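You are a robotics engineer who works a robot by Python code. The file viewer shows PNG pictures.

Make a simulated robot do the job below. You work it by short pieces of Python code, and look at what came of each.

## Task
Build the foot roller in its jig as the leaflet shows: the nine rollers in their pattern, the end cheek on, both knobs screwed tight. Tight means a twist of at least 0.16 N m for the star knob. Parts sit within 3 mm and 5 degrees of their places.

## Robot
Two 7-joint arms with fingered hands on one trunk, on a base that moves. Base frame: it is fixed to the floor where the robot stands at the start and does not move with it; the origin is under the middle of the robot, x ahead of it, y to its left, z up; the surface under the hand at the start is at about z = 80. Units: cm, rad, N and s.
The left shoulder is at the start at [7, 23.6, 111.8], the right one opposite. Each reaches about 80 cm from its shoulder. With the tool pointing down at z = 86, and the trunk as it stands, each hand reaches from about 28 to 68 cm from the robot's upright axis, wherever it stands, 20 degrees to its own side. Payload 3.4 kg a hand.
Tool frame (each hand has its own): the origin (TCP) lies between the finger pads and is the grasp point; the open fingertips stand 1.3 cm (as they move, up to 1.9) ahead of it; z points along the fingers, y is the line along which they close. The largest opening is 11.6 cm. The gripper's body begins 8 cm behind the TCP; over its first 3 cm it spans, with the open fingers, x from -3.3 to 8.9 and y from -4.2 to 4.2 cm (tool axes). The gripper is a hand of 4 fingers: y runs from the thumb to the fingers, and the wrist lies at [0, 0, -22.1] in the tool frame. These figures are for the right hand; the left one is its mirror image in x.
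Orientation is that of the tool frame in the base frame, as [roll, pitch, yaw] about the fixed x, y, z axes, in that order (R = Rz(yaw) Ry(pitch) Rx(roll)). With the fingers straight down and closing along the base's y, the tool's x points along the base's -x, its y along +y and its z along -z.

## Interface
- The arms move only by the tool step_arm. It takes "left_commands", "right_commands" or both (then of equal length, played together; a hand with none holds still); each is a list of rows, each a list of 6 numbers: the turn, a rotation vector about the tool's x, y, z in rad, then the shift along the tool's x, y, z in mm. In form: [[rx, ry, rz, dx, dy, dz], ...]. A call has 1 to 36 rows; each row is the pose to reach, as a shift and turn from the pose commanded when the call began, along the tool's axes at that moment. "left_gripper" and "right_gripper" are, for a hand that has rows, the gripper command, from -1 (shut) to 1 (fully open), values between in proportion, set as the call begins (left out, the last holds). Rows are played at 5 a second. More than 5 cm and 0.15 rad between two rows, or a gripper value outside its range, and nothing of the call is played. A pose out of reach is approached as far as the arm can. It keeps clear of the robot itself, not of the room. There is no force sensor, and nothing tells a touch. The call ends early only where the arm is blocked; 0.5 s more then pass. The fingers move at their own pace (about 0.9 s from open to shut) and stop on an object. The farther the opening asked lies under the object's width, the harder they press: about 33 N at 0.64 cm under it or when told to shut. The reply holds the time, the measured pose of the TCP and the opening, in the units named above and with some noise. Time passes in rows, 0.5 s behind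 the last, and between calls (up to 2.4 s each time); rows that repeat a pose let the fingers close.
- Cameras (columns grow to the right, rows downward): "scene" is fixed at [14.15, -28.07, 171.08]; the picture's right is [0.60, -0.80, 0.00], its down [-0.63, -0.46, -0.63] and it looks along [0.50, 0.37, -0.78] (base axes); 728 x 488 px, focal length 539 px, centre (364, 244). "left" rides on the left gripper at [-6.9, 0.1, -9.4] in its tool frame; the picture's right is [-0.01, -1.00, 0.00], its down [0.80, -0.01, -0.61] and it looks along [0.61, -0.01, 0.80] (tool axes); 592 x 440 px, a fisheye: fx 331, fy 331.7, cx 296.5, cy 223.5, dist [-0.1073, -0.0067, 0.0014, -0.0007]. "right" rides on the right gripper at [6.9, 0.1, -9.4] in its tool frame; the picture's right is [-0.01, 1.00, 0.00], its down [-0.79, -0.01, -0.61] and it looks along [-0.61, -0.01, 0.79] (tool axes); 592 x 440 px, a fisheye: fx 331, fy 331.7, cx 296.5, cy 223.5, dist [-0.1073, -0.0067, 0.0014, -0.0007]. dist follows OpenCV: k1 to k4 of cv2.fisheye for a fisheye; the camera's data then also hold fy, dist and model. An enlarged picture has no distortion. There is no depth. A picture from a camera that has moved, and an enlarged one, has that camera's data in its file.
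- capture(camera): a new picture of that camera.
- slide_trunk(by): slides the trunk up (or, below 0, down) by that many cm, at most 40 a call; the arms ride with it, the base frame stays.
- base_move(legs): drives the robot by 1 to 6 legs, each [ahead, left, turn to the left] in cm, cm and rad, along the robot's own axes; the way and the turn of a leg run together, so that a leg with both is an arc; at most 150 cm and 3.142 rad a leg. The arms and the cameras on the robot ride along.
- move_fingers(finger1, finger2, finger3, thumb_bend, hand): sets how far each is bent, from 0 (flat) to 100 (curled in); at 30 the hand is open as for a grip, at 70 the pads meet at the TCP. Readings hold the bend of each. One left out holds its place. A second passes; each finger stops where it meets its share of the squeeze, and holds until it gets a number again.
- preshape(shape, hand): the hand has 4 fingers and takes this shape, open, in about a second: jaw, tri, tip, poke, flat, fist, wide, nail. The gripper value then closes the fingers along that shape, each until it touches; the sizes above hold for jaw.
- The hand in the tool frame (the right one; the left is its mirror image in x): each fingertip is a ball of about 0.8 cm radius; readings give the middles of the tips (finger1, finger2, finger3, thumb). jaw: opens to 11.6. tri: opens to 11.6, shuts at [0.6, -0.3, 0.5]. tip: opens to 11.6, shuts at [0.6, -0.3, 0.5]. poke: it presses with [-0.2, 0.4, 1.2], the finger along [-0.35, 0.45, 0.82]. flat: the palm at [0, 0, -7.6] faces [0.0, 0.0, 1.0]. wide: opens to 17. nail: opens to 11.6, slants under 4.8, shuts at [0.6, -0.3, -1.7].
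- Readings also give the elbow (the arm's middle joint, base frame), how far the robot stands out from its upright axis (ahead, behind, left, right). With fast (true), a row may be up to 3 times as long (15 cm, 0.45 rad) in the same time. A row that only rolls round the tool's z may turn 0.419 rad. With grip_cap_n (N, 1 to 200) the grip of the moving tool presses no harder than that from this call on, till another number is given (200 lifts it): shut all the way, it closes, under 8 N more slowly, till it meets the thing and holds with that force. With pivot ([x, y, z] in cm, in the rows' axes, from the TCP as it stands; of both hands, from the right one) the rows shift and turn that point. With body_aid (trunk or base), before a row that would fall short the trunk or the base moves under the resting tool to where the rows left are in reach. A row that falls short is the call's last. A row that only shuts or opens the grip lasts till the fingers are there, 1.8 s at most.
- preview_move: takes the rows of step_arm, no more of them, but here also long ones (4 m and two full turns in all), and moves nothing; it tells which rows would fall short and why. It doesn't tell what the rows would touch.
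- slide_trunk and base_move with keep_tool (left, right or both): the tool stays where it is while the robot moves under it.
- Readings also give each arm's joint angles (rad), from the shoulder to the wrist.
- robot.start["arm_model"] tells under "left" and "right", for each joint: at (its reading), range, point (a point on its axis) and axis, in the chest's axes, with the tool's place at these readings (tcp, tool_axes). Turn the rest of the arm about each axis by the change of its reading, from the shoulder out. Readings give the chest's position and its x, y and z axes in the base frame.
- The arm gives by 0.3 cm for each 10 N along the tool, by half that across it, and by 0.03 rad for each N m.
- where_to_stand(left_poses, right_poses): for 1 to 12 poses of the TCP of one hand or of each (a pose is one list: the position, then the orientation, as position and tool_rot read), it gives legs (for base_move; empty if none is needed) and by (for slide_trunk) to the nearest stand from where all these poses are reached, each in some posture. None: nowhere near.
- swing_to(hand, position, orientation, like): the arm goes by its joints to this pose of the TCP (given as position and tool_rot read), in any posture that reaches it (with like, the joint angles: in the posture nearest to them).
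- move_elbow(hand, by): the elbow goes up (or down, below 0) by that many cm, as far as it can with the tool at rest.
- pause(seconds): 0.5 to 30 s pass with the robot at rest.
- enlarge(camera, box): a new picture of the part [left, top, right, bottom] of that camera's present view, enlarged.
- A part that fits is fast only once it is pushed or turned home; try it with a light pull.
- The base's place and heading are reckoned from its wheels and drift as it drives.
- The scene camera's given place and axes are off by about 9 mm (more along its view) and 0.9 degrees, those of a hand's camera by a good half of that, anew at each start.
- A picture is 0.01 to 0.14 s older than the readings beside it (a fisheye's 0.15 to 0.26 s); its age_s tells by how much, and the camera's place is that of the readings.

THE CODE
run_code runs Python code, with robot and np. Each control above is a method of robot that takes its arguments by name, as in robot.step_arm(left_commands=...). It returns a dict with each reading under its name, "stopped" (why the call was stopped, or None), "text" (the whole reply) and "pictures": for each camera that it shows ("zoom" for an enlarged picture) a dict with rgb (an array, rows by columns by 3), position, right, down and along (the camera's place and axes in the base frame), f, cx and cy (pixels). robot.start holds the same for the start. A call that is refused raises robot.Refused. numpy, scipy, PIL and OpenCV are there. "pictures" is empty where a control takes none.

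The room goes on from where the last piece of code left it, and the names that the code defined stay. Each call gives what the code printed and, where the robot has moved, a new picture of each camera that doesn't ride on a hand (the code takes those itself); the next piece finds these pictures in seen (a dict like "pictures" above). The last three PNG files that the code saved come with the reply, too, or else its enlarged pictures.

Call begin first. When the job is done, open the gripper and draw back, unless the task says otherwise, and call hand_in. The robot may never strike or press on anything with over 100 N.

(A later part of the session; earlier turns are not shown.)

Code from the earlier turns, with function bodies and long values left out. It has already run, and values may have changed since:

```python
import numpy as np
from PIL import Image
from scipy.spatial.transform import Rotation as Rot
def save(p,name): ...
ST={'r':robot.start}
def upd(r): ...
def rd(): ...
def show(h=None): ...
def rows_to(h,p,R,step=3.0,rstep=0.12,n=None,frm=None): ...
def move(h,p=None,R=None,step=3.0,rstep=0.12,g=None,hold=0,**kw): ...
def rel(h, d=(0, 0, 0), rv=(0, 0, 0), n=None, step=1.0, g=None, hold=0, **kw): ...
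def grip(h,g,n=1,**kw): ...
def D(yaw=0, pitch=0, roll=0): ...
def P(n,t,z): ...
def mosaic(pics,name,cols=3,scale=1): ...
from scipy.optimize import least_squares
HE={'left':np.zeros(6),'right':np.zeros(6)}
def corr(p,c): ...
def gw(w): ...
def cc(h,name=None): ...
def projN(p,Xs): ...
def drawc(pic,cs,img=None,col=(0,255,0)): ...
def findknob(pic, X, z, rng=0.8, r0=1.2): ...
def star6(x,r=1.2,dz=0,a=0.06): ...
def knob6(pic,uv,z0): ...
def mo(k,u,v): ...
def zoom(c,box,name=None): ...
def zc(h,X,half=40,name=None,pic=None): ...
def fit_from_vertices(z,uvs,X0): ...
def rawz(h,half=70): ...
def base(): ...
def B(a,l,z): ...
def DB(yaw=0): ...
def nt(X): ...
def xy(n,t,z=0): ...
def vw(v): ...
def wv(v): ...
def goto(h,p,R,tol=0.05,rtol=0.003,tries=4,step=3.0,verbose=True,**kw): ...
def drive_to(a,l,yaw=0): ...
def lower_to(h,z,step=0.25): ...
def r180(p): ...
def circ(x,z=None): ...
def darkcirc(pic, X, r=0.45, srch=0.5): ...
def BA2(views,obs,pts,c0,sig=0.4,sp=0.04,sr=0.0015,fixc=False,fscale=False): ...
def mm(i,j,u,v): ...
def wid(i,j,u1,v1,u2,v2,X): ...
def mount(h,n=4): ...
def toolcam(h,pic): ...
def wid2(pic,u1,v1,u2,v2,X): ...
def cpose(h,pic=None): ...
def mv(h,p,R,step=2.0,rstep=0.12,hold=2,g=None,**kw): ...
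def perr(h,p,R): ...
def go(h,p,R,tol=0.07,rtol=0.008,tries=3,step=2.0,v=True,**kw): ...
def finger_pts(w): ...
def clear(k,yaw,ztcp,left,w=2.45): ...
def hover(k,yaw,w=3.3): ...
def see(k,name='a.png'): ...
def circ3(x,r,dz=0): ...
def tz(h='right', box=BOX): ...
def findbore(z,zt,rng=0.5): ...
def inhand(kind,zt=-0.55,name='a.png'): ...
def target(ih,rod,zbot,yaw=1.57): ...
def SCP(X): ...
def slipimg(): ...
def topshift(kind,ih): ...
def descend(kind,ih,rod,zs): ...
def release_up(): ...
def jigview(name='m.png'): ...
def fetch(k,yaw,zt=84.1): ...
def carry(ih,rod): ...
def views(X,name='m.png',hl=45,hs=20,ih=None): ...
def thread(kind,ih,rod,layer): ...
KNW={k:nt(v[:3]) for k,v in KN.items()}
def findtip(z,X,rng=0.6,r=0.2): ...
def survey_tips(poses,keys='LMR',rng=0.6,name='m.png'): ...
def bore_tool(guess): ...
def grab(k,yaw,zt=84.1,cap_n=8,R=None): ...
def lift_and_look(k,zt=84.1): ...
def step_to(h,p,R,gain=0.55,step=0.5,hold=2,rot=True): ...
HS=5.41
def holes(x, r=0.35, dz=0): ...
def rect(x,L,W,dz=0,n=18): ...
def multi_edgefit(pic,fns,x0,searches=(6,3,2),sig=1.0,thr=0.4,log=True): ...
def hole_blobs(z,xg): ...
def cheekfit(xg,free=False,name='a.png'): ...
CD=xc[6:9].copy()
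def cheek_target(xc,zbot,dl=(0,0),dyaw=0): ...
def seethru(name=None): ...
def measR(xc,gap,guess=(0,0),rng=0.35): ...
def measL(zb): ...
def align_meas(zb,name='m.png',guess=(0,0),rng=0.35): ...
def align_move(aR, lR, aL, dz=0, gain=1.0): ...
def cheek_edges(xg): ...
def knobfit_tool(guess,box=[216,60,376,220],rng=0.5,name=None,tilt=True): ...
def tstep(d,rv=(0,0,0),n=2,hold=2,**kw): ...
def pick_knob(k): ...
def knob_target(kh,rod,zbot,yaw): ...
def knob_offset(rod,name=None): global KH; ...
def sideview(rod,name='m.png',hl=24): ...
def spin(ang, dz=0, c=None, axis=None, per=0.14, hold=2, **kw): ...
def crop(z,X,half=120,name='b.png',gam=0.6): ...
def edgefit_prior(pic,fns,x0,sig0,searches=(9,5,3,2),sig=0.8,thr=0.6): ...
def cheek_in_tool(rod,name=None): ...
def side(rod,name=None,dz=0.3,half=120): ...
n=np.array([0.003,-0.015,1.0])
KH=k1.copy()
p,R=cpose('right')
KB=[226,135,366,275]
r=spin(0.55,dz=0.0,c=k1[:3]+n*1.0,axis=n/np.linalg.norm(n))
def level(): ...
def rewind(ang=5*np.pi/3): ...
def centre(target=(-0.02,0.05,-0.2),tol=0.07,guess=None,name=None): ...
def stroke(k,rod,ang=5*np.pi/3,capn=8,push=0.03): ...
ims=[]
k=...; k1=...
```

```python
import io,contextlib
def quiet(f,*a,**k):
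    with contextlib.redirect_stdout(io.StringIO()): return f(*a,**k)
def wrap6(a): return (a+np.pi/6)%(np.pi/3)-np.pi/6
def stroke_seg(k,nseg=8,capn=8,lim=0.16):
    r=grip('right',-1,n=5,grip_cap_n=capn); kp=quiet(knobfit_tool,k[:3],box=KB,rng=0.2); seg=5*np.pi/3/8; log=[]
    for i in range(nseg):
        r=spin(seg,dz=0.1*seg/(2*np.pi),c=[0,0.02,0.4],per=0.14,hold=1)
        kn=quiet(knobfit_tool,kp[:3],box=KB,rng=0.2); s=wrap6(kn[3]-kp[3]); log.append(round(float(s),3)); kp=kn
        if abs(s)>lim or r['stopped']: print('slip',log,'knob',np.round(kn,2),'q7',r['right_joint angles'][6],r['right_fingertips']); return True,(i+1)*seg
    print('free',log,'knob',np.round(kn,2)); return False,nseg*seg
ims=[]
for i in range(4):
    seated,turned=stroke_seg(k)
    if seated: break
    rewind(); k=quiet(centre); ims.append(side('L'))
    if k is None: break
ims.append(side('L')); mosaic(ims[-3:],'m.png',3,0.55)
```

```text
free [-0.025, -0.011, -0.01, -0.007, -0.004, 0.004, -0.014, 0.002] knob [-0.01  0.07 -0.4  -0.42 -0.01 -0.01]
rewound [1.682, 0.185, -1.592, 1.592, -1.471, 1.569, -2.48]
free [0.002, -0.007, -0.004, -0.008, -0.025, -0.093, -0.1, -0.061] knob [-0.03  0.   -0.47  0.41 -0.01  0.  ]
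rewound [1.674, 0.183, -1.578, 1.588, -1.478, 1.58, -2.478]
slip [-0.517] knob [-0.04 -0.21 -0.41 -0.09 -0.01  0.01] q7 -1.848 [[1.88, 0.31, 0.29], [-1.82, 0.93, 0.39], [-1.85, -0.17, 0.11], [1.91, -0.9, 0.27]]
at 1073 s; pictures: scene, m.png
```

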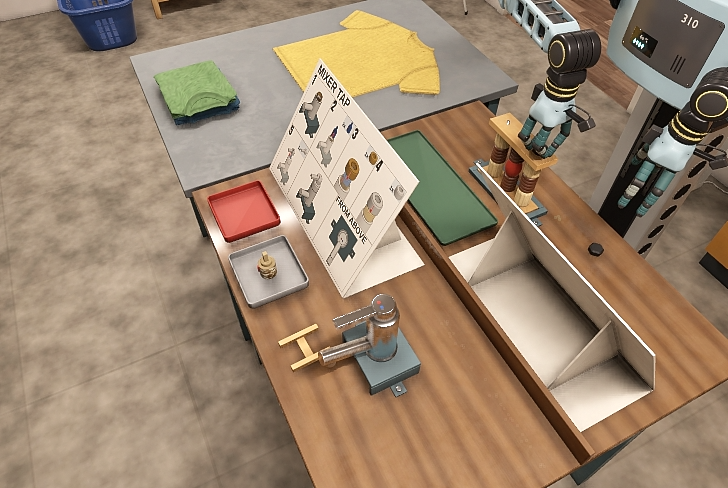

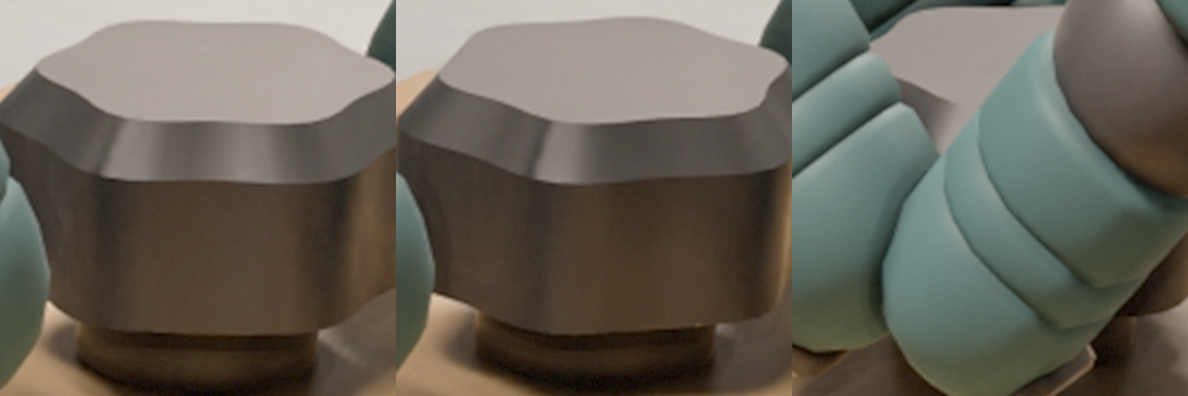

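```python
PB=[226,70,366,210]
def world_phase(k):
    p,R=cpose('right'); v=vw(R.apply([np.cos(k[3]),np.sin(k[3]),0])); return wrap6(np.arctan2(v[1],v[0]))
def to_pinch(k):
    # from the centred pose to the near pair, hollows along y
    tstep([k[0]-1.9,k[1]-0.05,k[2]+0.25],n=4)
    k=knobfit_tool([1.9,0.05,-0.25],box=PB,rng=0.4)
    return trim_pinch(k)
def trim_pinch(k,ph=0.0):
    a=wrap6(k[3]-ph)
    if abs(a)>0.03: spin(a,c=k[:3]) if a>0 else spin(-a,c=k[:3],axis=[0,0,-1.]); k=knobfit_tool([1.9,0.05,-0.25],box=PB,rng=0.4)
    for i in range(3):
        d=k[:3]-np.array([1.9,0.05,-0.25])
        if np.linalg.norm(d[:2])<0.08 and abs(d[2])<0.12: break
        tstep(d*0.8); k=knobfit_tool([1.9,0.05,-0.25],box=PB,rng=0.3)
    return k
grip('right',gw(1.8),n=2); grip('right',gw(4.4),n=2)
k=knobfit_tool([0,0,-0.35],box=KB,rng=0.45); print('world phase',world_phase(k))
k=to_pinch(k); k=knobfit_tool(k[:3],box=PB,rng=0.2,name='a.png'); print(ST['r']['right_joint angles'])
mosaic([side('L',dz=0.5,half=200)],'m.png',1,0.45)
```

```text
knob [0.096, 0.459, -0.333, -0.197, 0.022, -0.009] [0.41 0.6 ]
world phase -0.23820316768367988
knob [2.235, -0.127, -0.396, 0.058, -0.064, 0.055] [0.49 0.49]
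knob [1.699, -0.358, -0.132, -0.186, 0.001, 0.007] [0.22 1.  ]
knob [1.99, -0.116, -0.206, -0.184, 0.002, 0.005] [0.24 1.  ]
knob [1.932, -0.021, -0.263, -0.184, -0.0, 0.003] [0.21 1.  ]
knob [1.932, -0.021, -0.262, -0.184, 0.001, 0.003] [0.21 1.  ]
[1.716, 0.246, -1.616, 1.635, -1.436, 1.557, -1.787]
at 1081 s; pictures: scene, a.png, m.png
```

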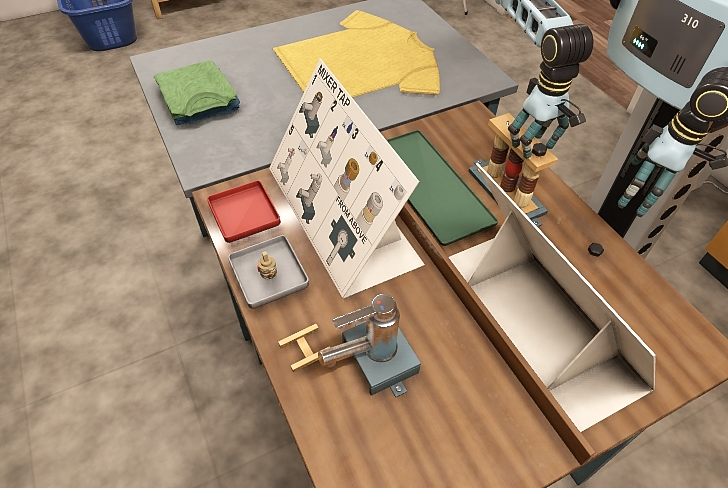

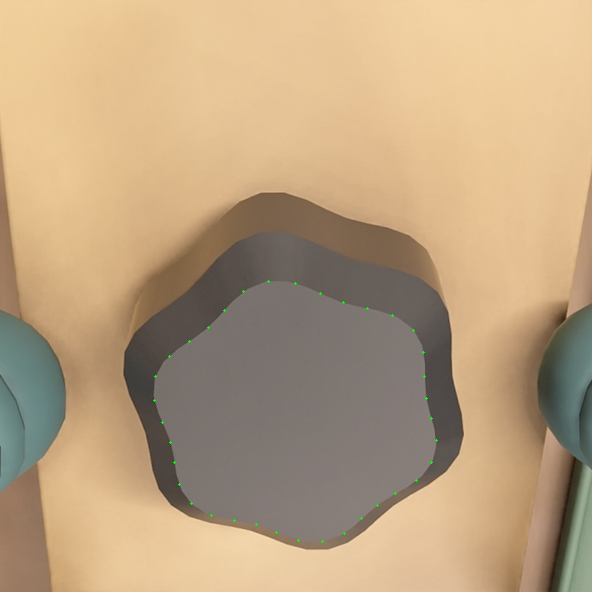

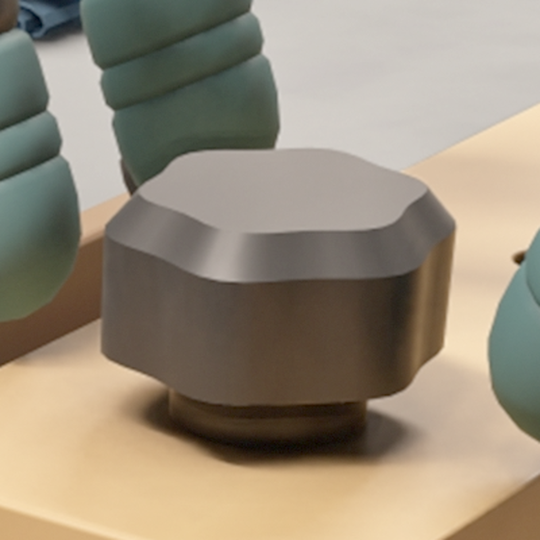

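```python
def kfit(guess,box,rng=0.2,name=None):
    for rg in (rng,rng+0.3,rng+0.6):
        z=toolcam('right',zoom('right',box)); f0=findknob(z,np.array(guess[:3],float),guess[2],rng=rg); best=None
        starts=[[f0[0][0]+d[0],f0[0][1]+d[1],guess[2],f0[0][3],0,0] for d in [(0,0),(.05,0),(-.05,0),(0,.05),(0,-.05)]]
        if len(guess)==6: starts=[list(guess)]+starts
        for s in starts:
            f=multi_edgefit(z,[star6],s,searches=(6,3,2,2),thr=0.25)
            if best is None or f[2]-f[1]>best[2]-best[1]: best=f
        if best[2]>0.8: break
    x=best[0]; x[3]=wrap6(x[3])
    if name: Image.fromarray(drawc({**z,'rgb':np.clip((z['rgb']/255.)**0.65*255,0,255)},[star6(x)[::2]])).save(name)
    if best[2]<=0.8: print('POOR FIT',np.round(x,2),best[1:])
    return x,best[2]
def twist(k,capn,nstep=6,da=0.2,stop=0.3):
    r=grip('right',-1,n=6,grip_cap_n=capn); print('w',r['right_grip_width'],r['right_fingertips'])
    kp,q=kfit(k,PB); tot=0; sl=0
    for i in range(nstep):
        r=spin(da,c=[1.9,kp[1],0.4],per=0.07,hold=2); kn,q=kfit(kp,PB); s=wrap6(kn[3]-kp[3]); tot+=da+s; sl+=s; kp=kn
        print('  hand %.2f knob %.3f slip %.3f'%((i+1)*da,tot,sl),np.round(kn,2),round(q,2),'tips',r['right_fingertips'][0],r['right_fingertips'][3],r['stopped'])
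        if abs(sl)>stop or r['stopped'] or q<=0.8: break
    return kp,tot
k=trim_pinch(k); w0=world_phase(k); print('world phase',w0)
kp,tot=twist(k,16)
kfit(kp,PB,name='a.png')
```

```text
knob [1.876, 0.104, -0.258, -0.017, -0.002, 0.007] [0.2 1. ]
world phase -0.2928833151962592
w 1.77 [[1.83, 2.08, 0.47], [-1.9, 0.57, 0.36], [-2.0, -0.53, 0.35], [1.94, -1.98, 0.44]]
  hand 0.20 knob 0.012 slip -0.188 [ 1.84  0.12 -0.32 -0.19  0.    0.01] 1.0 tips [1.94, 2.07, 0.41] [1.86, -1.86, 0.4] None
  hand 0.40 knob 0.051 slip -0.349 [ 1.82  0.11 -0.37 -0.35 -0.01  0.01] 1.0 tips [1.96, 1.99, 0.33] [1.86, -1.88, 0.41] None
at 1087 s; pictures: scene, a.png
```

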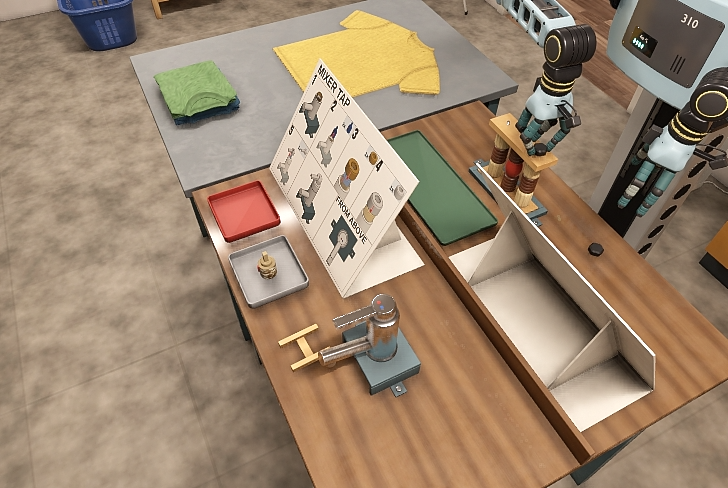

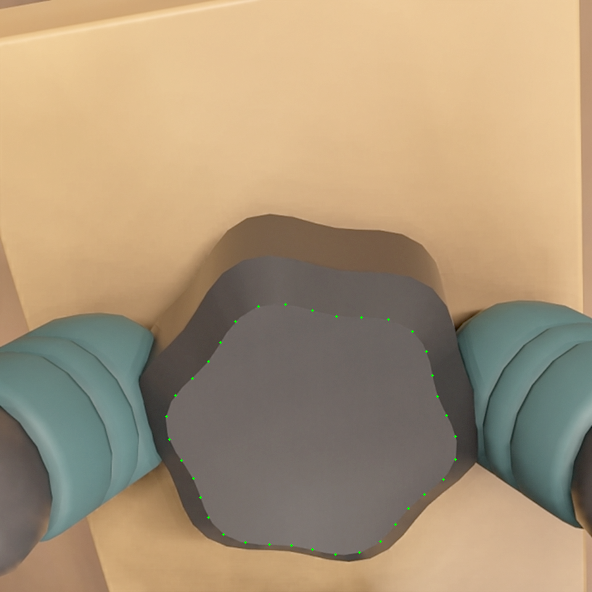

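```python
def springback(kp):
    a=toolcam('right',zoom('right',[126,0,466,340])); q0=ST['r']['right_joint angles']
    r=grip('right',gw(4.4),n=3)
    b=toolcam('right',zoom('right',[126,0,466,340])); q1=r['right_joint angles']
    kn,q=kfit(kp,PB); print('after release: knob in tool',np.round(kn-kp,3).tolist(),'dq7 %.3f'%(q1[6]-q0[6])); return kn
def trim_pinch(k,ph=0.0):
    a=wrap6(k[3]-ph)
    if abs(a)>0.03:
        spin(abs(a),c=k[:3],axis=[0,0,np.sign(a)]); k,q=kfit(np.r_[k[:3],ph,0,0],PB)
    for i in range(3):
        d=k[:3]-np.array([1.9,0.05,-0.25])
        if np.linalg.norm(d[:2])<0.08 and abs(d[2])<0.12: break
        if np.linalg.norm(d)>0.7: print('odd',d); return None
        tstep(d*0.8); k,q=kfit(np.r_[1.9,0.05,-0.25,k[3],0,0],PB)
    return k
k=springback(kp); print('world phase',world_phase(k),'was',w0)
k=trim_pinch(k); w1=world_phase(k)
kp,tot=twist(k,200,nstep=8,stop=0.45)
k=springback(kp); print('world phase',world_phase(k),'was',w1)
```

```text
after release: knob in tool [0.017, 0.069, 0.099, -0.034, 0.013, -0.001] dq7 0.005
world phase -0.3154338231140411 was -0.2928833151962592
w 1.81 [[1.91, 2.32, 0.52], [-1.92, 0.86, 0.52], [-1.9, -0.51, 0.5], [1.91, -2.31, 0.49]]
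  hand 0.20 knob -0.003 slip -0.203 [ 1.81  0.23 -0.47 -0.21  0.01  0.01] 1.0 tips [1.84, 2.12, 0.43] [1.78, -1.61, 0.26] None
  hand 0.40 knob 0.055 slip -0.345 [ 1.74  0.11 -0.53 -0.35  0.01  0.02] 1.0 tips [1.86, 1.93, 0.38] [1.67, -1.82, 0.35] None
  hand 0.60 knob 0.192 slip -0.408 [ 1.69  0.09 -0.53 -0.41  0.01  0.03] 1.0 tips [1.86, 1.93, 0.38] [1.81, -1.71, 0.28] None
  hand 0.80 knob 0.363 slip -0.437 [ 1.71  0.09 -0.54 -0.44  0.01  0.03] 1.0 tips [1.86, 1.93, 0.38] [1.81, -1.71, 0.28] None
  hand 1.00 knob 0.545 slip -0.455 [ 1.7   0.1  -0.54 -0.46  0.01  0.03] 1.0 tips [1.86, 1.93, 0.38] [1.81, -1.76, 0.38] None
after release: knob in tool [0.18, 0.019, 0.286, -0.057, -0.055, -0.076] dq7 0.017
world phase 0.24147093991209412 was -0.31689920210307376
at 1105 s; pictures: scene, 1853_zoom.png, 1854_zoom.png, 1855_zoom.png
```

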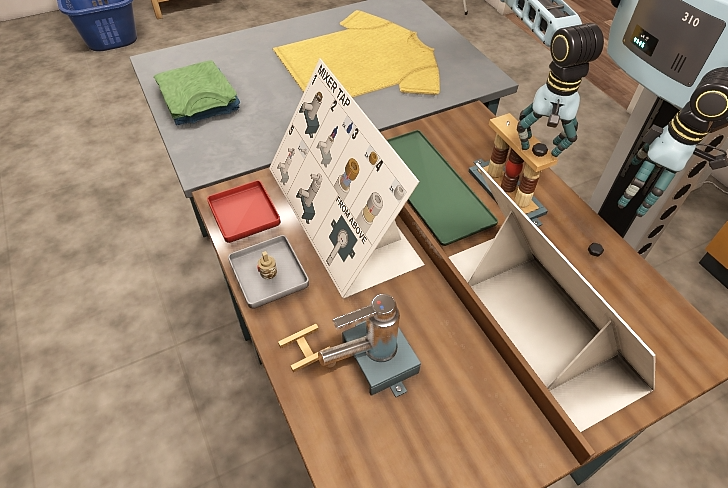

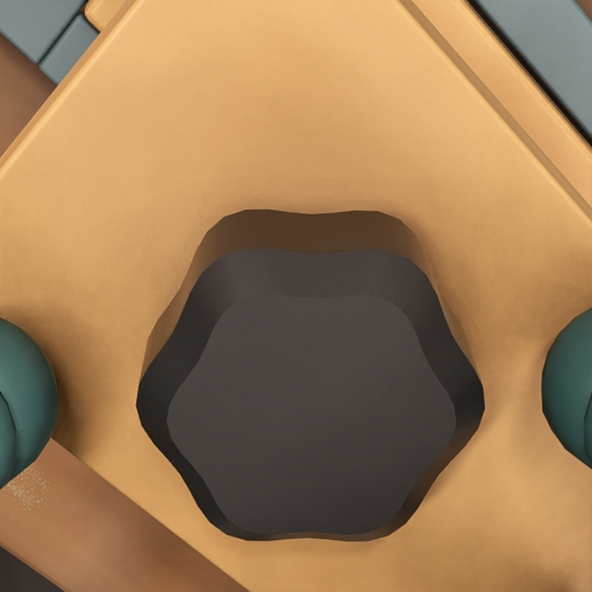

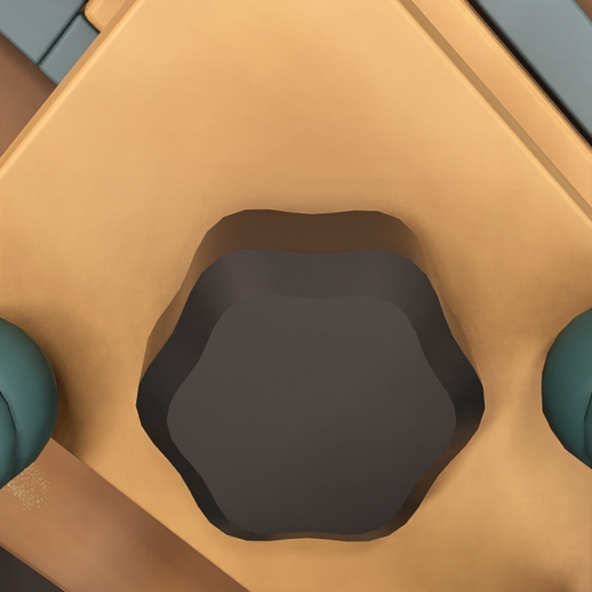

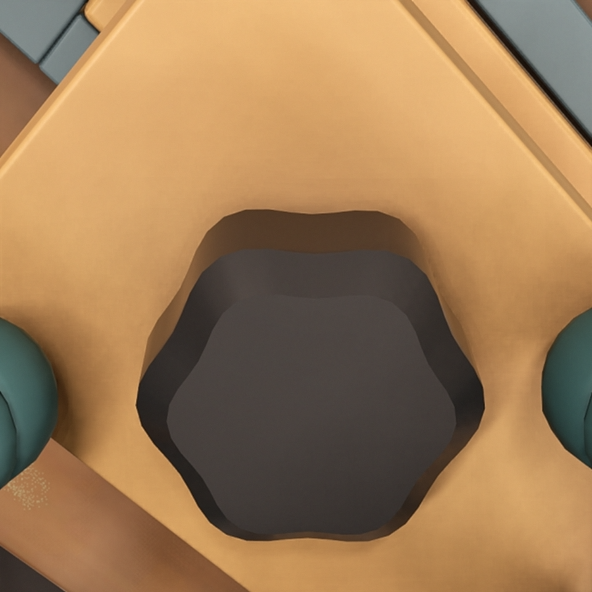

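```python
def twist(k,capn,nstep=6,da=0.2,wait=10):
    r=grip('right',-1,n=wait,grip_cap_n=capn); print('w',r['right_grip_width'],r['right_fingertips'])
    r=upd(robot.pause(seconds=1.5)); print('w',r['right_grip_width'],r['right_fingertips'])
    kp,q=kfit(k,PB); tot=0; sl=0; cnt=0
    for i in range(nstep):
        r=spin(da,c=[1.87,kp[1],0.4],per=0.07,hold=2); kn,q=kfit(kp,PB); s=wrap6(kn[3]-kp[3]); tot+=da+s; sl+=s; kp=kn
        print('  hand %.2f knob %.3f slip %.3f'%((i+1)*da,tot,s),np.round(kn,2),round(q,2),'tips',r['right_fingertips'][0],r['right_fingertips'][3],r['stopped'])
        cnt=cnt+1 if abs(s)>0.7*da else 0
        if cnt>=3 or r['stopped'] or q<=0.8: break
    return kp,tot
k,q=kfit([1.88,0.1,-0.25],PB); print(np.round(k,3),q,world_phase(k))
k=trim_pinch(k); w1=world_phase(k); print(ST['r']['right_joint angles'])
kp,tot=twist(k,200,nstep=8)
k=springback(kp); print('world phase',world_phase(k),'was',w1)
mosaic([side('L',dz=0.5,half=200)],'m.png',1,0.45)
```

```text
[ 1.87  0.11 -0.18 -0.49  0.01 -0.  ] 1.0 0.22261568994731207
[1.709, 0.248, -1.614, 1.662, -1.445, 1.553, -1.426]
w 1.81 [[1.91, 1.83, 0.42], [-1.87, 0.51, 0.33], [-1.9, -0.47, 0.32], [1.82, -2.01, 0.26]]
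w 1.81 [[1.91, 1.83, 0.42], [-1.87, 0.51, 0.33], [-1.9, -0.47, 0.32], [1.82, -2.01, 0.26]]
  hand 0.20 knob 0.054 slip -0.146 [ 2.21 -0.04 -0.47 -0.16 -0.    0.  ] 1.0 tips [1.86, 1.81, 0.34] [1.75, -1.93, 0.36] None
  hand 0.40 knob 0.039 slip -0.216 [ 2.68 -0.2  -0.42 -0.37 -0.01 -0.02] 1.0 tips [1.93, 1.42, 0.35] [1.84, -1.84, 0.29] None
POOR FIT [ 1.84  0.6  -0.41  0.17 -0.07  0.02] (0.43886444326053253, 0.7361111111111112)
  hand 0.60 knob -0.263 slip -0.501 [ 1.84  0.6  -0.41  0.17 -0.07  0.02] 0.74 tips [1.93, 0.17, 0.2] [1.85, -1.14, 0.53] None
POOR FIT [ 1.92  0.59 -0.58  0.11 -0.09  0.06] (0.37674391094942244, 0.4444444444444444)
after release: knob in tool [0.079, -0.013, -0.164, -0.066, -0.021, 0.039] dq7 -0.002
world phase -0.4864891078234005 was 0.23953825335554157
at 1116 s; pictures: scene, m.png
```

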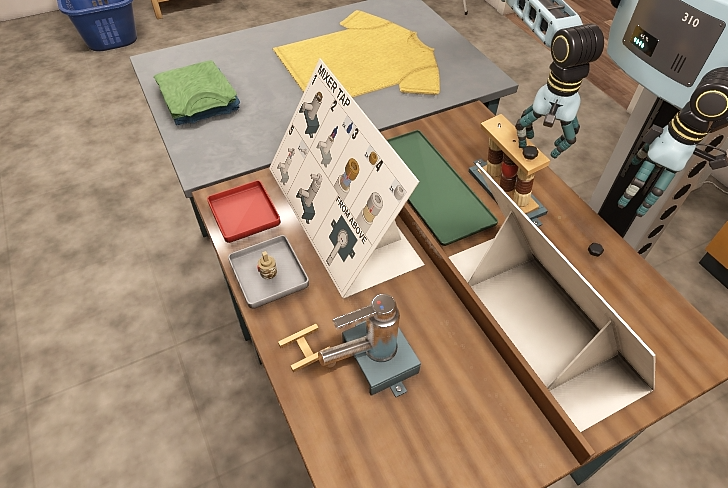

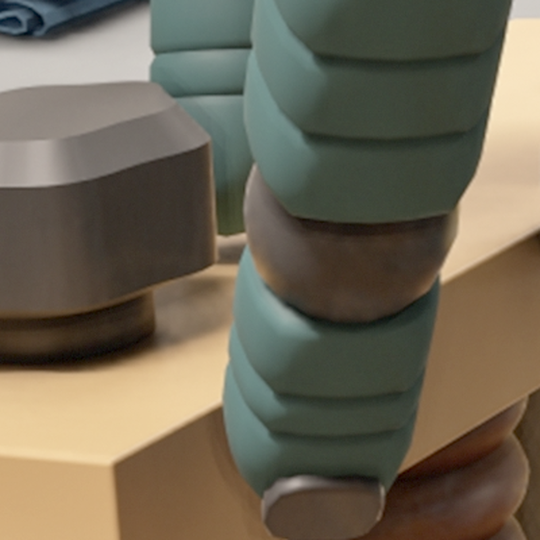

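```python
zs=zoom('scene',[465,100,575,230],'a.png')
pl=cc('left'); zl=corr(zc('left',P(0,0,88),110,pic=pl),HE['left']); pr=cc('right')
mosaic([r180(zl),pr],'m.png',2); show()
```

```text
left [ 92.03 -38.09  98.35] [3.137, -0.161, 1.824] w 11.55 q [1.936, 1.389, -1.792, 2.519, -1.447, 1.438, 1.735] elb [98.38, -71.08, 118.83]
right [ 90.19 -17.68  97.89] [3.134, 0.001, -2.831] w 4.53 q [1.742, 0.227, -1.642, 1.674, -1.414, 1.525, -0.801] elb [107.46, 7.89, 121.26]
base [129.58, -29.54, 2.787] chest [129.52, -29.53, 116.67] t 1116.3
at 1116 s; pictures: a.png, m.png
```

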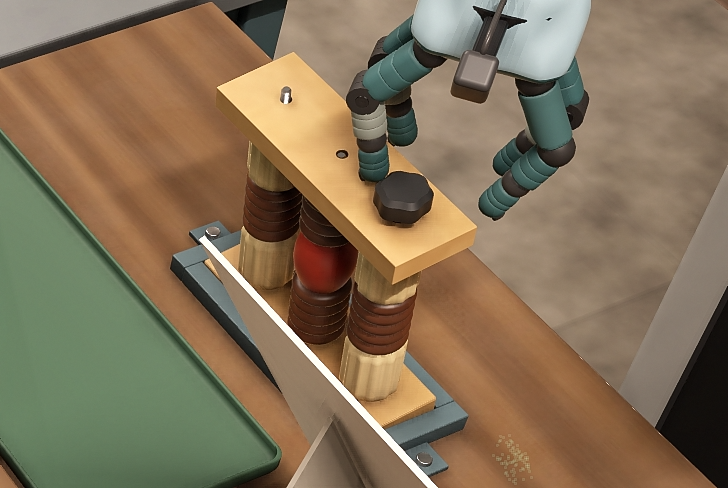

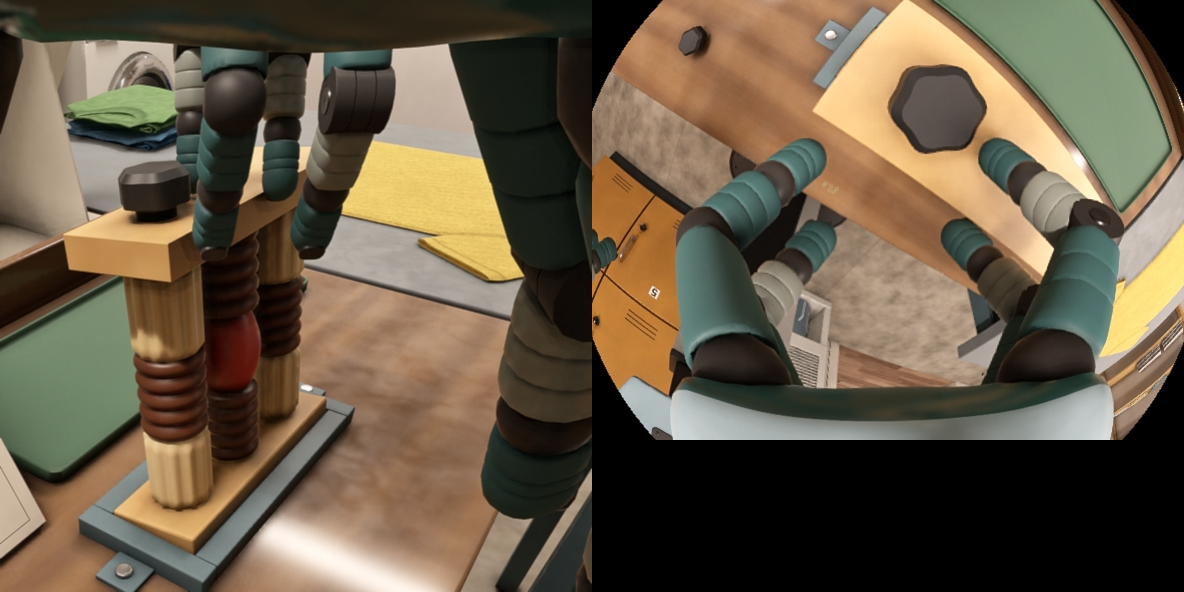

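```python
rel('right',[0,0,0.6],step=0.1,hold=2); a=zc('left',P(0,0,88),110)
rel('right',[0,0,4],step=0.5,hold=2); b=zc('left',P(0,0,88),110)
mosaic([r180(a),r180(b)],'m.png',2)
```

```text
at 1120 s; pictures: scene, m.png
```

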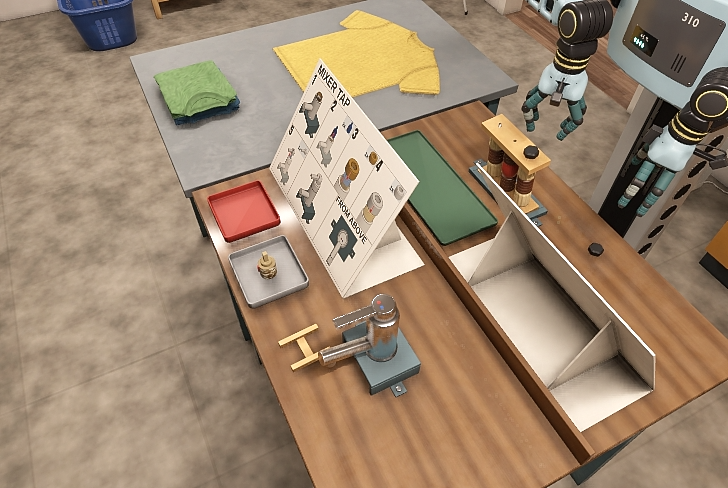

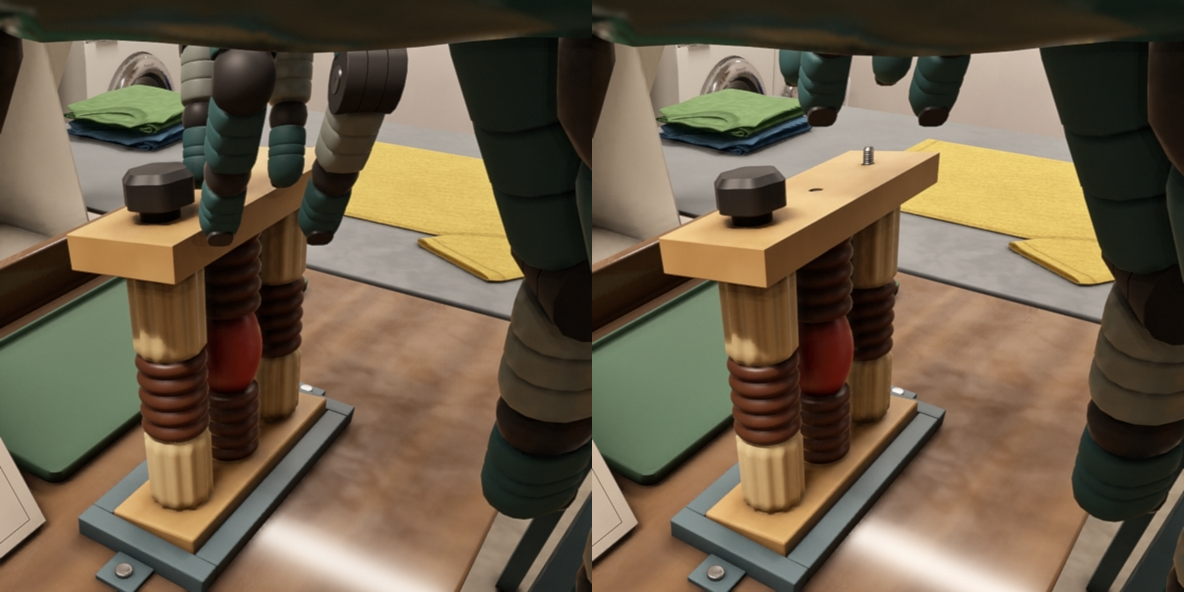

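```python
mv('right',P(2.0,-1,103),D(4.712),step=1.5,g=gw(9),hold=3); show('right')
raw=zoom('right',[126,0,466,340]); z=toolcam('right',raw); save(z,'a.png')
```

```text
right [ 89.02 -11.44 102.93] [-3.14, -0.002, -1.93] w 8.87 q [1.749, 0.379, -1.518, 1.649, -1.396, 1.67, -1.855] elb [109.6, 10.99, 121.7]
base [129.59, -29.55, 2.787] chest [129.51, -29.49, 116.67] t 1122.5
at 1123 s; pictures: scene, a.png
```

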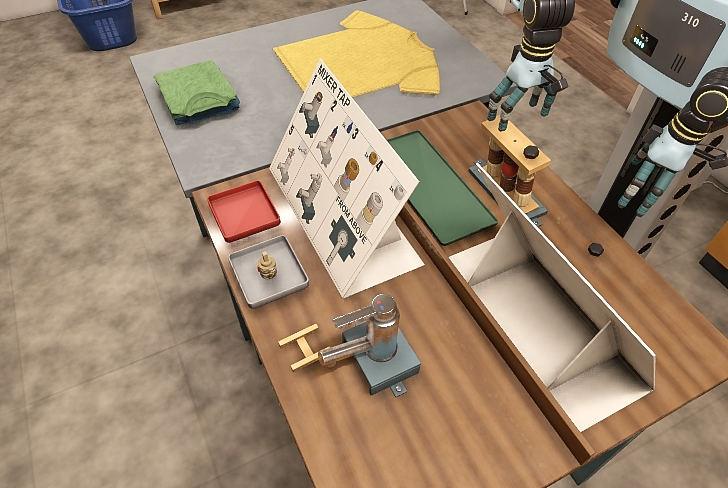

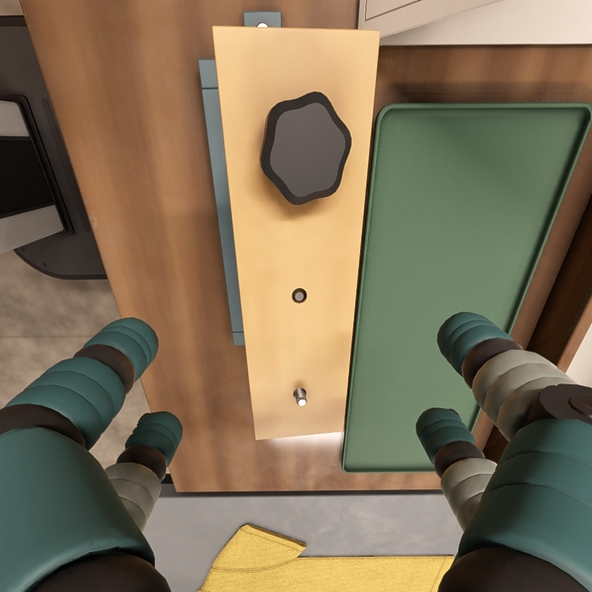

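```python
def corners(x):
    Rm=Rot.from_rotvec([x[4],x[5],0])*Rot.from_euler('z',x[3]); return x[:3]+Rm.apply([[CD[0]/2,-CD[1]/2,0],[CD[0]/2,CD[1]/2,0],[-CD[0]/2,CD[1]/2,0],[-CD[0]/2,-CD[1]/2,0]])
uv=np.array([[213,26],[380,31],[343,431],[256,439]],float)
s=least_squares(lambda x:(projN(z,corners(x))-uv).ravel(),[1,0,6.5,0,0.1,0])
def cheek_free(z,x0):
    fns=[lambda y,i=i:rect(y,*CD[:2])[i] for i in range(4)]+[lambda y:holes(y,CD[2])[1][::3]]
    f=multi_edgefit(z,fns,x0,searches=(5,3,2),sig=0.8,log=False); print(np.round(f[0],3).tolist(),np.round(f[1:],2)); return f[0]
xt=cheek_free(z,s.x); p,R=cpose('right',raw)
def cheek_world(xt,p,R):
    Rm=R*Rot.from_rotvec([xt[4],xt[5],0])*Rot.from_euler('z',xt[3]); c=p+R.apply(xt[:3])
    print('top centre',nt(c),'up',np.round(vw(Rm.apply([0,0,-1])),3).tolist(),'long axis',np.round(vw(Rm.apply([1,0,0])),3).tolist()); return c,Rm
Ct,Rt=cheek_world(xt,p,R)
print('base bottom centre',nt(Ct+Rt.apply([0,0,16.0])),'edges',nt(Ct+Rt.apply([0,2.7,16.0])),nt(Ct+Rt.apply([0,-2.7,16.0])))
```

```text
[1.178, 0.137, 6.508, 0.003, 0.129, -0.005] [0.18 0.98]
top centre [ 2.17  0.26 96.49] up [0.129, 0.003, 0.992] long axis [0.005, 1.0, -0.004]
base bottom centre [ 0.11  0.2  80.62] edges [ 2.79  0.19 80.28] [-2.57  0.22 80.97]
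at 1123 s; pictures: none, as the robot has not moved
```

```python
rv=(Rot.from_rotvec([xt[4],xt[5],0])*Rot.from_euler('z',xt[3])).as_rotvec(); nn=Rot.from_rotvec(rv).apply([0,0,1])
tstep(xt[:3]-nn*2.5,rv=rv,n=5,right_gripper=gw(7.4))
z=toolcam('right',zoom('right',[126,0,466,340])); xt=cheek_free(z,[0,0,2.5,0,0,0])
rv=(Rot.from_rotvec([xt[4],xt[5],0])*Rot.from_euler('z',xt[3])).as_rotvec()
tstep(xt[:3]+[0,-0.08,0.27],rv=rv,n=5)
z=toolcam('right',zoom('right',[126,0,466,340])); xt=cheek_free(z,[0,0.08,-0.27,0,0,0])
b=zc('left',P(0,0,89),110); mosaic([z,r180(b)],'m.png',2)
```

```text
[0.046, 0.037, 2.686, 0.004, 0.011, 0.005] [0.18 1.  ]
[-0.039, -0.052, -0.37, -0.004, -0.007, -0.005] [0.37 0.72]
at 1126 s; pictures: scene, m.png
```

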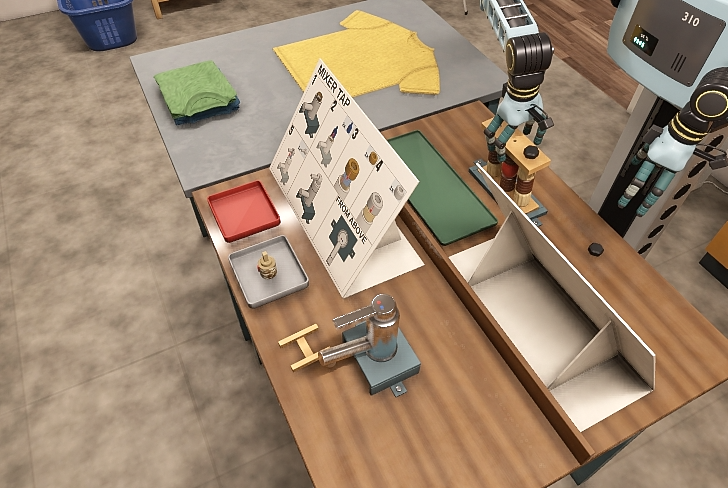

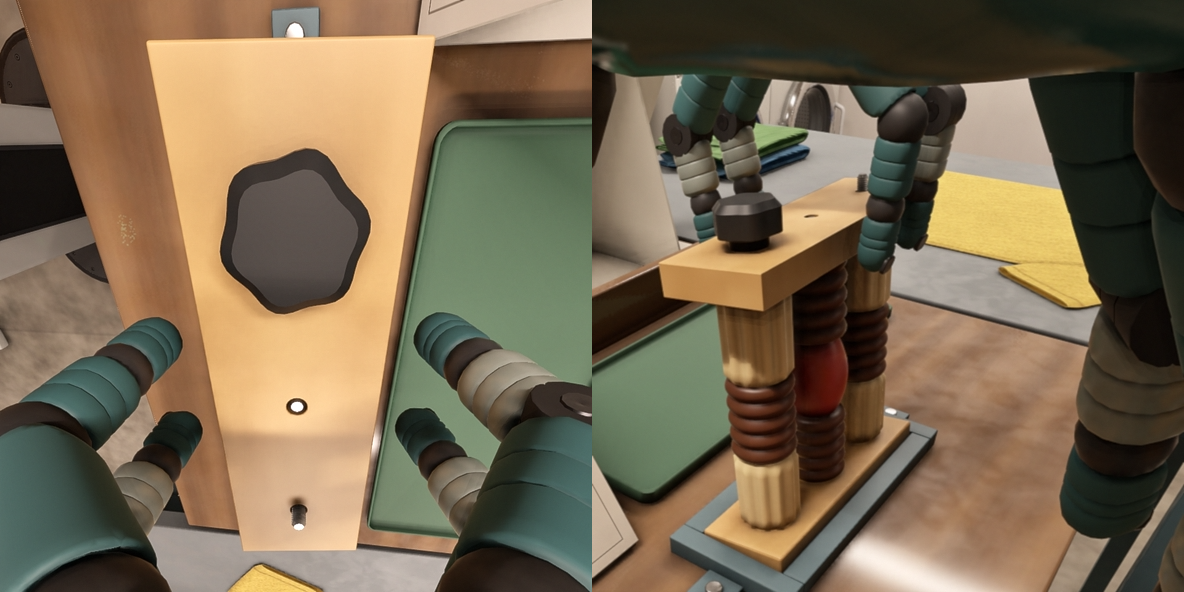

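```python
r=grip('right',-1,n=6,grip_cap_n=12); print(r['right_grip_width'],r['right_fingertips'])
ims=[]
for i in range(3):
    r=spin(0.04,c=[0,2.7,15.7],axis=[-1.,0,0],per=0.01,hold=2)
    raw=zoom('right',[126,0,466,340]); z=toolcam('right',raw); xt=quiet(cheek_free,z,xt); p,R=cpose('right',raw); print(np.round(xt,3).tolist(),r['stopped']); cheek_world(xt,p,R)
    ims.append(r180(zc('left',P(0,5,82),50)))
    if r['stopped']: break
mosaic(ims,'m.png',3,0.7)
```

```text
4.94 [[1.9, 3.22, 0.5], [-1.87, 3.25, 0.49], [-1.94, -3.27, 0.48], [1.74, -3.32, 0.39]]
[-0.13, -0.027, -0.475, -0.005, -0.016, -0.001] None
top centre [ 1.43  0.24 96.6 ] up [0.083, 0.004, 0.997] long axis [0.006, 1.0, -0.005]
[-0.131, -0.029, -0.469, -0.005, -0.019, -0.001] None
top centre [ 0.6   0.28 96.32] up [0.037, 0.003, 0.999] long axis [0.007, 1.0, -0.004]
[-0.124, -0.026, -0.458, -0.005, -0.018, -0.003] None
top centre [ 0.15  0.2  96.33] up [0.001, 0.002, 1.0] long axis [0.007, 1.0, -0.002]
at 1133 s; pictures: scene, m.png
```

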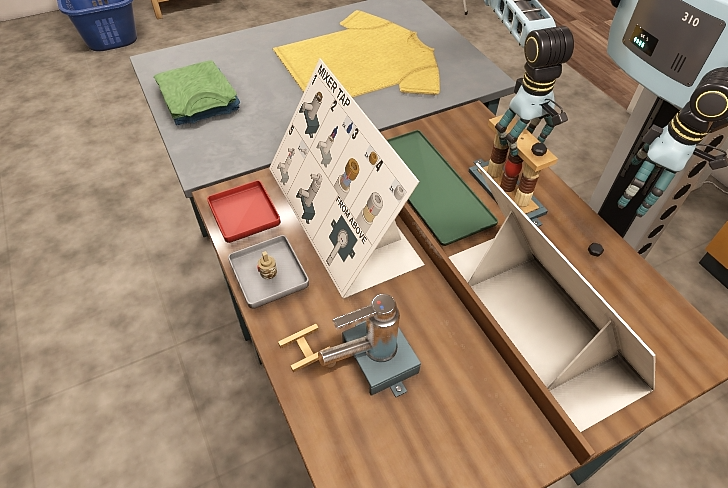

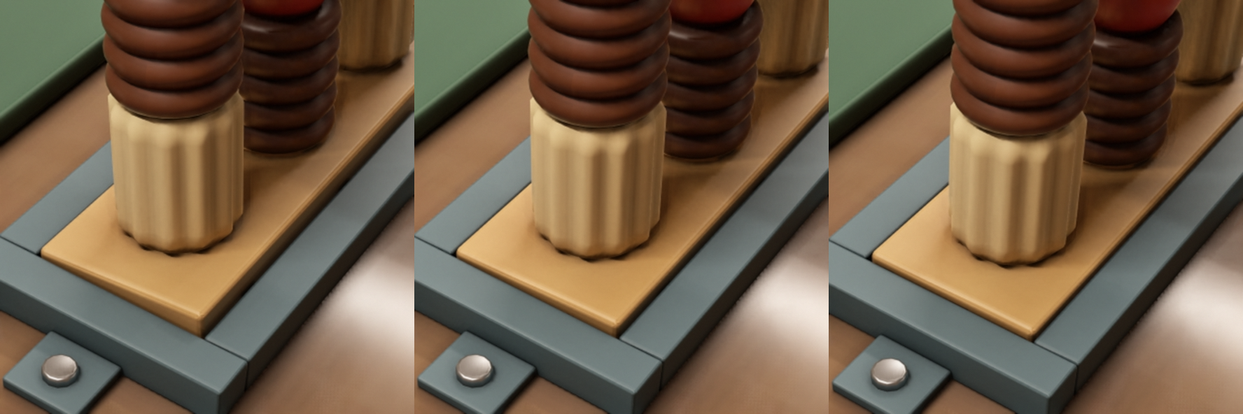

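```python
rel('right',[0,0,-0.2],step=0.1,hold=2); a=zc('left',P(0,5,82),50)
grip('right',gw(6.0),n=3); grip('right',gw(8.5),n=3); rel('right',[0,0,6],step=1,hold=3)
b=zc('left',P(0,5,82),50)
raw=zoom('right',[126,0,466,340]); z=toolcam('right',raw); p,R=cpose('right',raw)
c0=R.inv().apply(P(0.15,0.2,96.28)-p); xt=cheek_free(z,np.r_[c0,0,0,0]); Ct,Rt=cheek_world(xt,p,R)
zs=zoom('scene',[465,115,570,225]); mosaic([r180(a),r180(b),zs],'m.png',3,0.7)
```

```text
[-0.191, 0.02, 5.391, -0.004, -0.023, -0.004] [0.04 1.  ]
top centre [ 0.08  0.03 96.34] up [-0.004, 0.002, 1.0] long axis [0.007, 1.0, -0.002]
at 1139 s; pictures: scene, m.png
```

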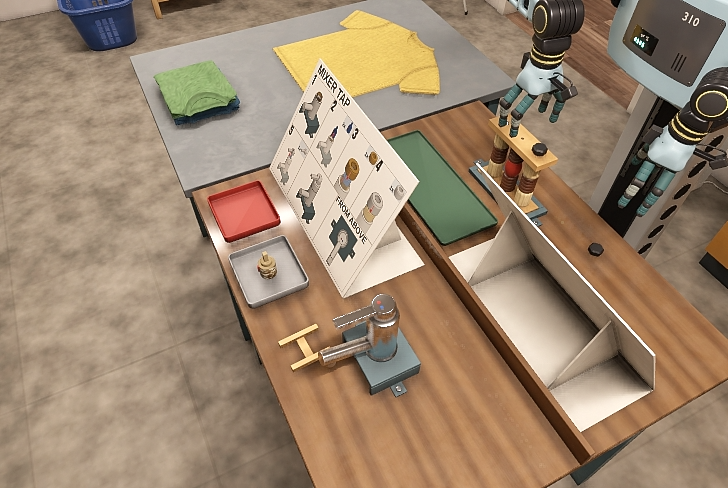

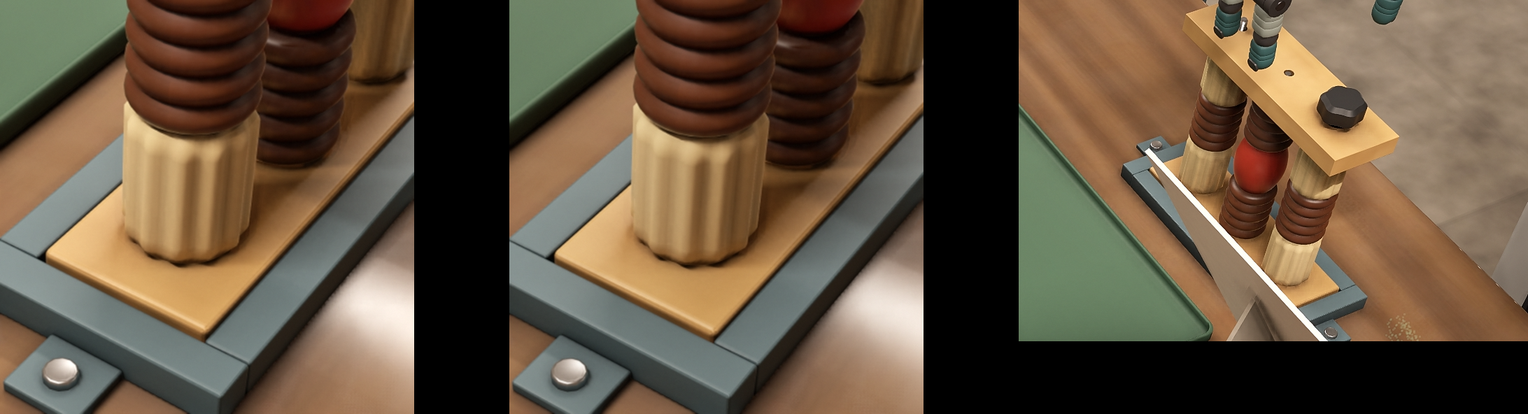

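```python
ax=Rt.apply([1,0,0]); ax[2]=0; Cc=P(0.13,0.12,0)
ROD={'L':np.r_[(Cc+HS*ax)[:2],97.12],'M':np.r_[Cc[:2],96.21],'R':np.r_[(Cc-HS*ax)[:2],97.12]}
move('left',P(-14,48,106),D(1.57),step=2.5); show('left')
mv('right',P(-3,2,105),D(4.712),step=2,g=gw(3.4))
KL=P(KNW['left'][0]-0.1,KNW['left'][1],81.95)
pv=robot.preview_move(right_commands=rows_to('right',KL+[0,0,20],D(4.712),n=1)+rows_to('right',KL+[0,0,0],D(4.712),n=1)); print(pv['text'][:600])
```

```text
left [ 87.41 -62.86 106.  ] [3.138, -0.004, 1.214] w 11.55 q [1.932, 1.911, -1.466, 2.149, -1.417, 2.009, 0.264] elb [111.45, -76.52, 115.23]
base [129.59, -29.55, 2.787] chest [129.51, -29.66, 117.07] t 1141.8
right hand would fall short: row 1, 2 (row 1: the arm would meet the robot's body; short by 2.3 cm and 0.0 rad; no clear posture reaches the last pose from here; it does with the base 7.1 cm ahead and 7.1 to the left; it does with the tool turned by [-0.244, 0.087, 0.0] rad about the base axes; with body_aid the robot looks for a place from which the rows are in reach)
right fingertips at the last pose, as now bent (base frame): [[85.1, -38.3, 81.7], [86.5, -34.8, 81.8], [91.0, -36.5, 81.7], [89.7, -39.9, 81.7]]
at 1143 s; pictures: scene
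```

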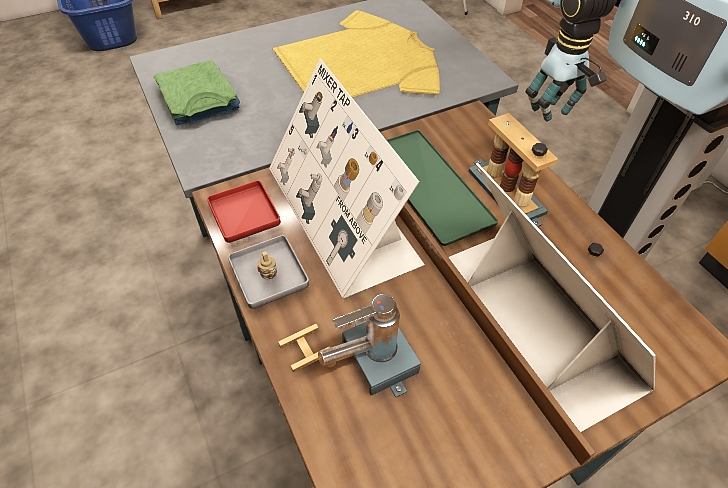

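```python
r=drive_to(-42,16)
print(robot.preview_move(right_commands=rows_to('right',KL+[0,0,20],D(4.712),n=1)+rows_to('right',KL+[0,0,0],D(4.712),n=1))['text'][:200])
mv('right',KL+[0,0,20],D(4.712),step=2.5); go('right',KL+[0,0,3.2],D(4.712),step=2,tries=2,tol=0.2); show('right')
k,q=kfit([0,0,3.2],[216,60,376,220],rng=0.9,name='a.png'); print(np.round(k,3),q)
```

```text
base [-41.91  15.8    0.  ] -0.006
every row is in reach
right fingertips at the last pose, as now bent (base frame): [[85.3, -38.4, 81.6], [86.6, -34.8, 81.6], [91.3, -36.6, 81.6], [90.0, -40.0, 81.6]]
 go right 2 [-0.04  0.01 -0.1 ] [0.003, -0.001, -0.001]
right [ 88.15 -37.53  84.99] [3.14, -0.001, -1.93] w 3.35 q [1.513, 0.035, -1.817, 1.644, -1.653, 1.325, -1.518] elb [100.47, -10.16, 114.83]
base [124.38, -42.47, 2.778] chest [124.1, -42.88, 117.04] t 1150.3
[-0.07  0.24  3.23  0.31  0.   -0.  ] 1.0
at 1150 s; pictures: scene, a.png
```

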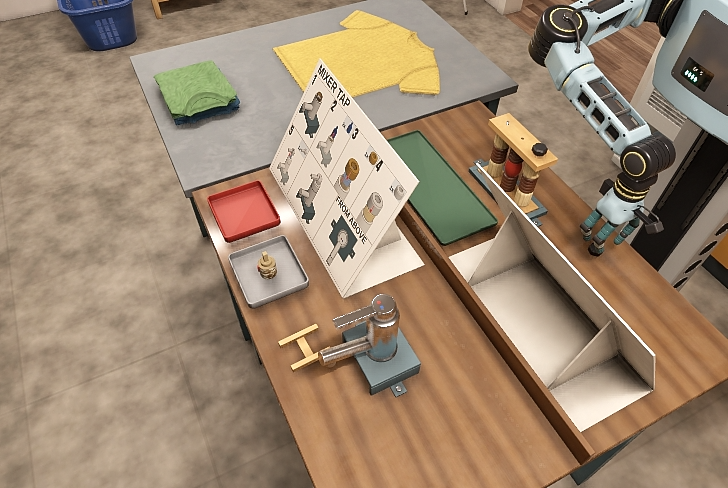

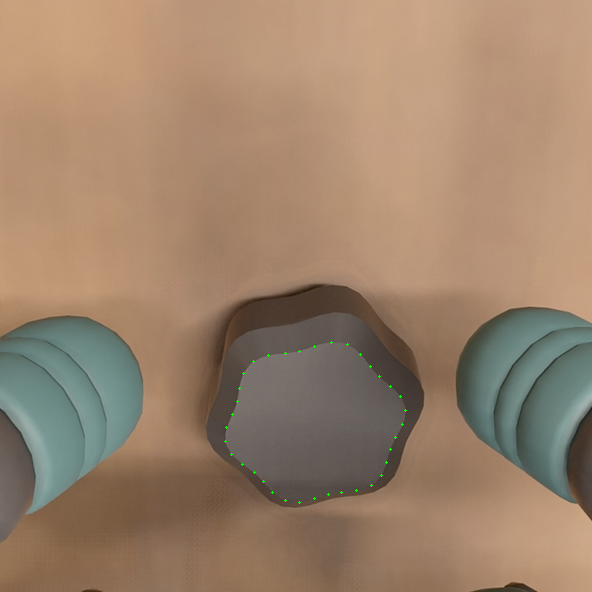

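```python
tstep([k[0],k[1]-0.04,k[2]-1.8],n=3)
k,q=kfit([0,0.04,1.8,k[3],0,0],[216,100,376,260]); print(np.round(k,3),q)
tstep([k[0]*0.7,(k[1]-0.04)*0.7,k[2]+0.35],n=4)
k,q=kfit([0,0.04,-0.35,k[3],0,0],KB); print(np.round(k,3),q)
if np.linalg.norm(k[:2]-[0,0.04])>0.12 or abs(k[2]+0.35)>0.12:
    tstep((k[:3]-[0,0.04,-0.35])*0.8); k,q=kfit([0,0.04,-0.35,k[3],0,0],KB); print(np.round(k,3),q)
r=grip('right',-1,n=8,grip_cap_n=8); print(r['right_grip_width'],r['right_fingertips'])
rel('right',[0,0,1.2],step=0.4,hold=2)
KH,q=kfit(k,KB,name='a.png'); print(np.round(KH,3),q)
```

```text
[ 0.15  0.16  1.88  0.31  0.   -0.01] 0.9722222222222222
[ 0.1   0.05 -0.34  0.31 -0.   -0.01] 0.9444444444444444
0.01 [[1.84, 0.65, 0.39], [-1.89, 0.72, 0.36], [-1.88, -0.84, 0.48], [1.91, -0.63, 0.43]]
[-0.05  0.   -0.58  0.38 -0.08  0.05] 1.0
at 1157 s; pictures: scene, a.png
```

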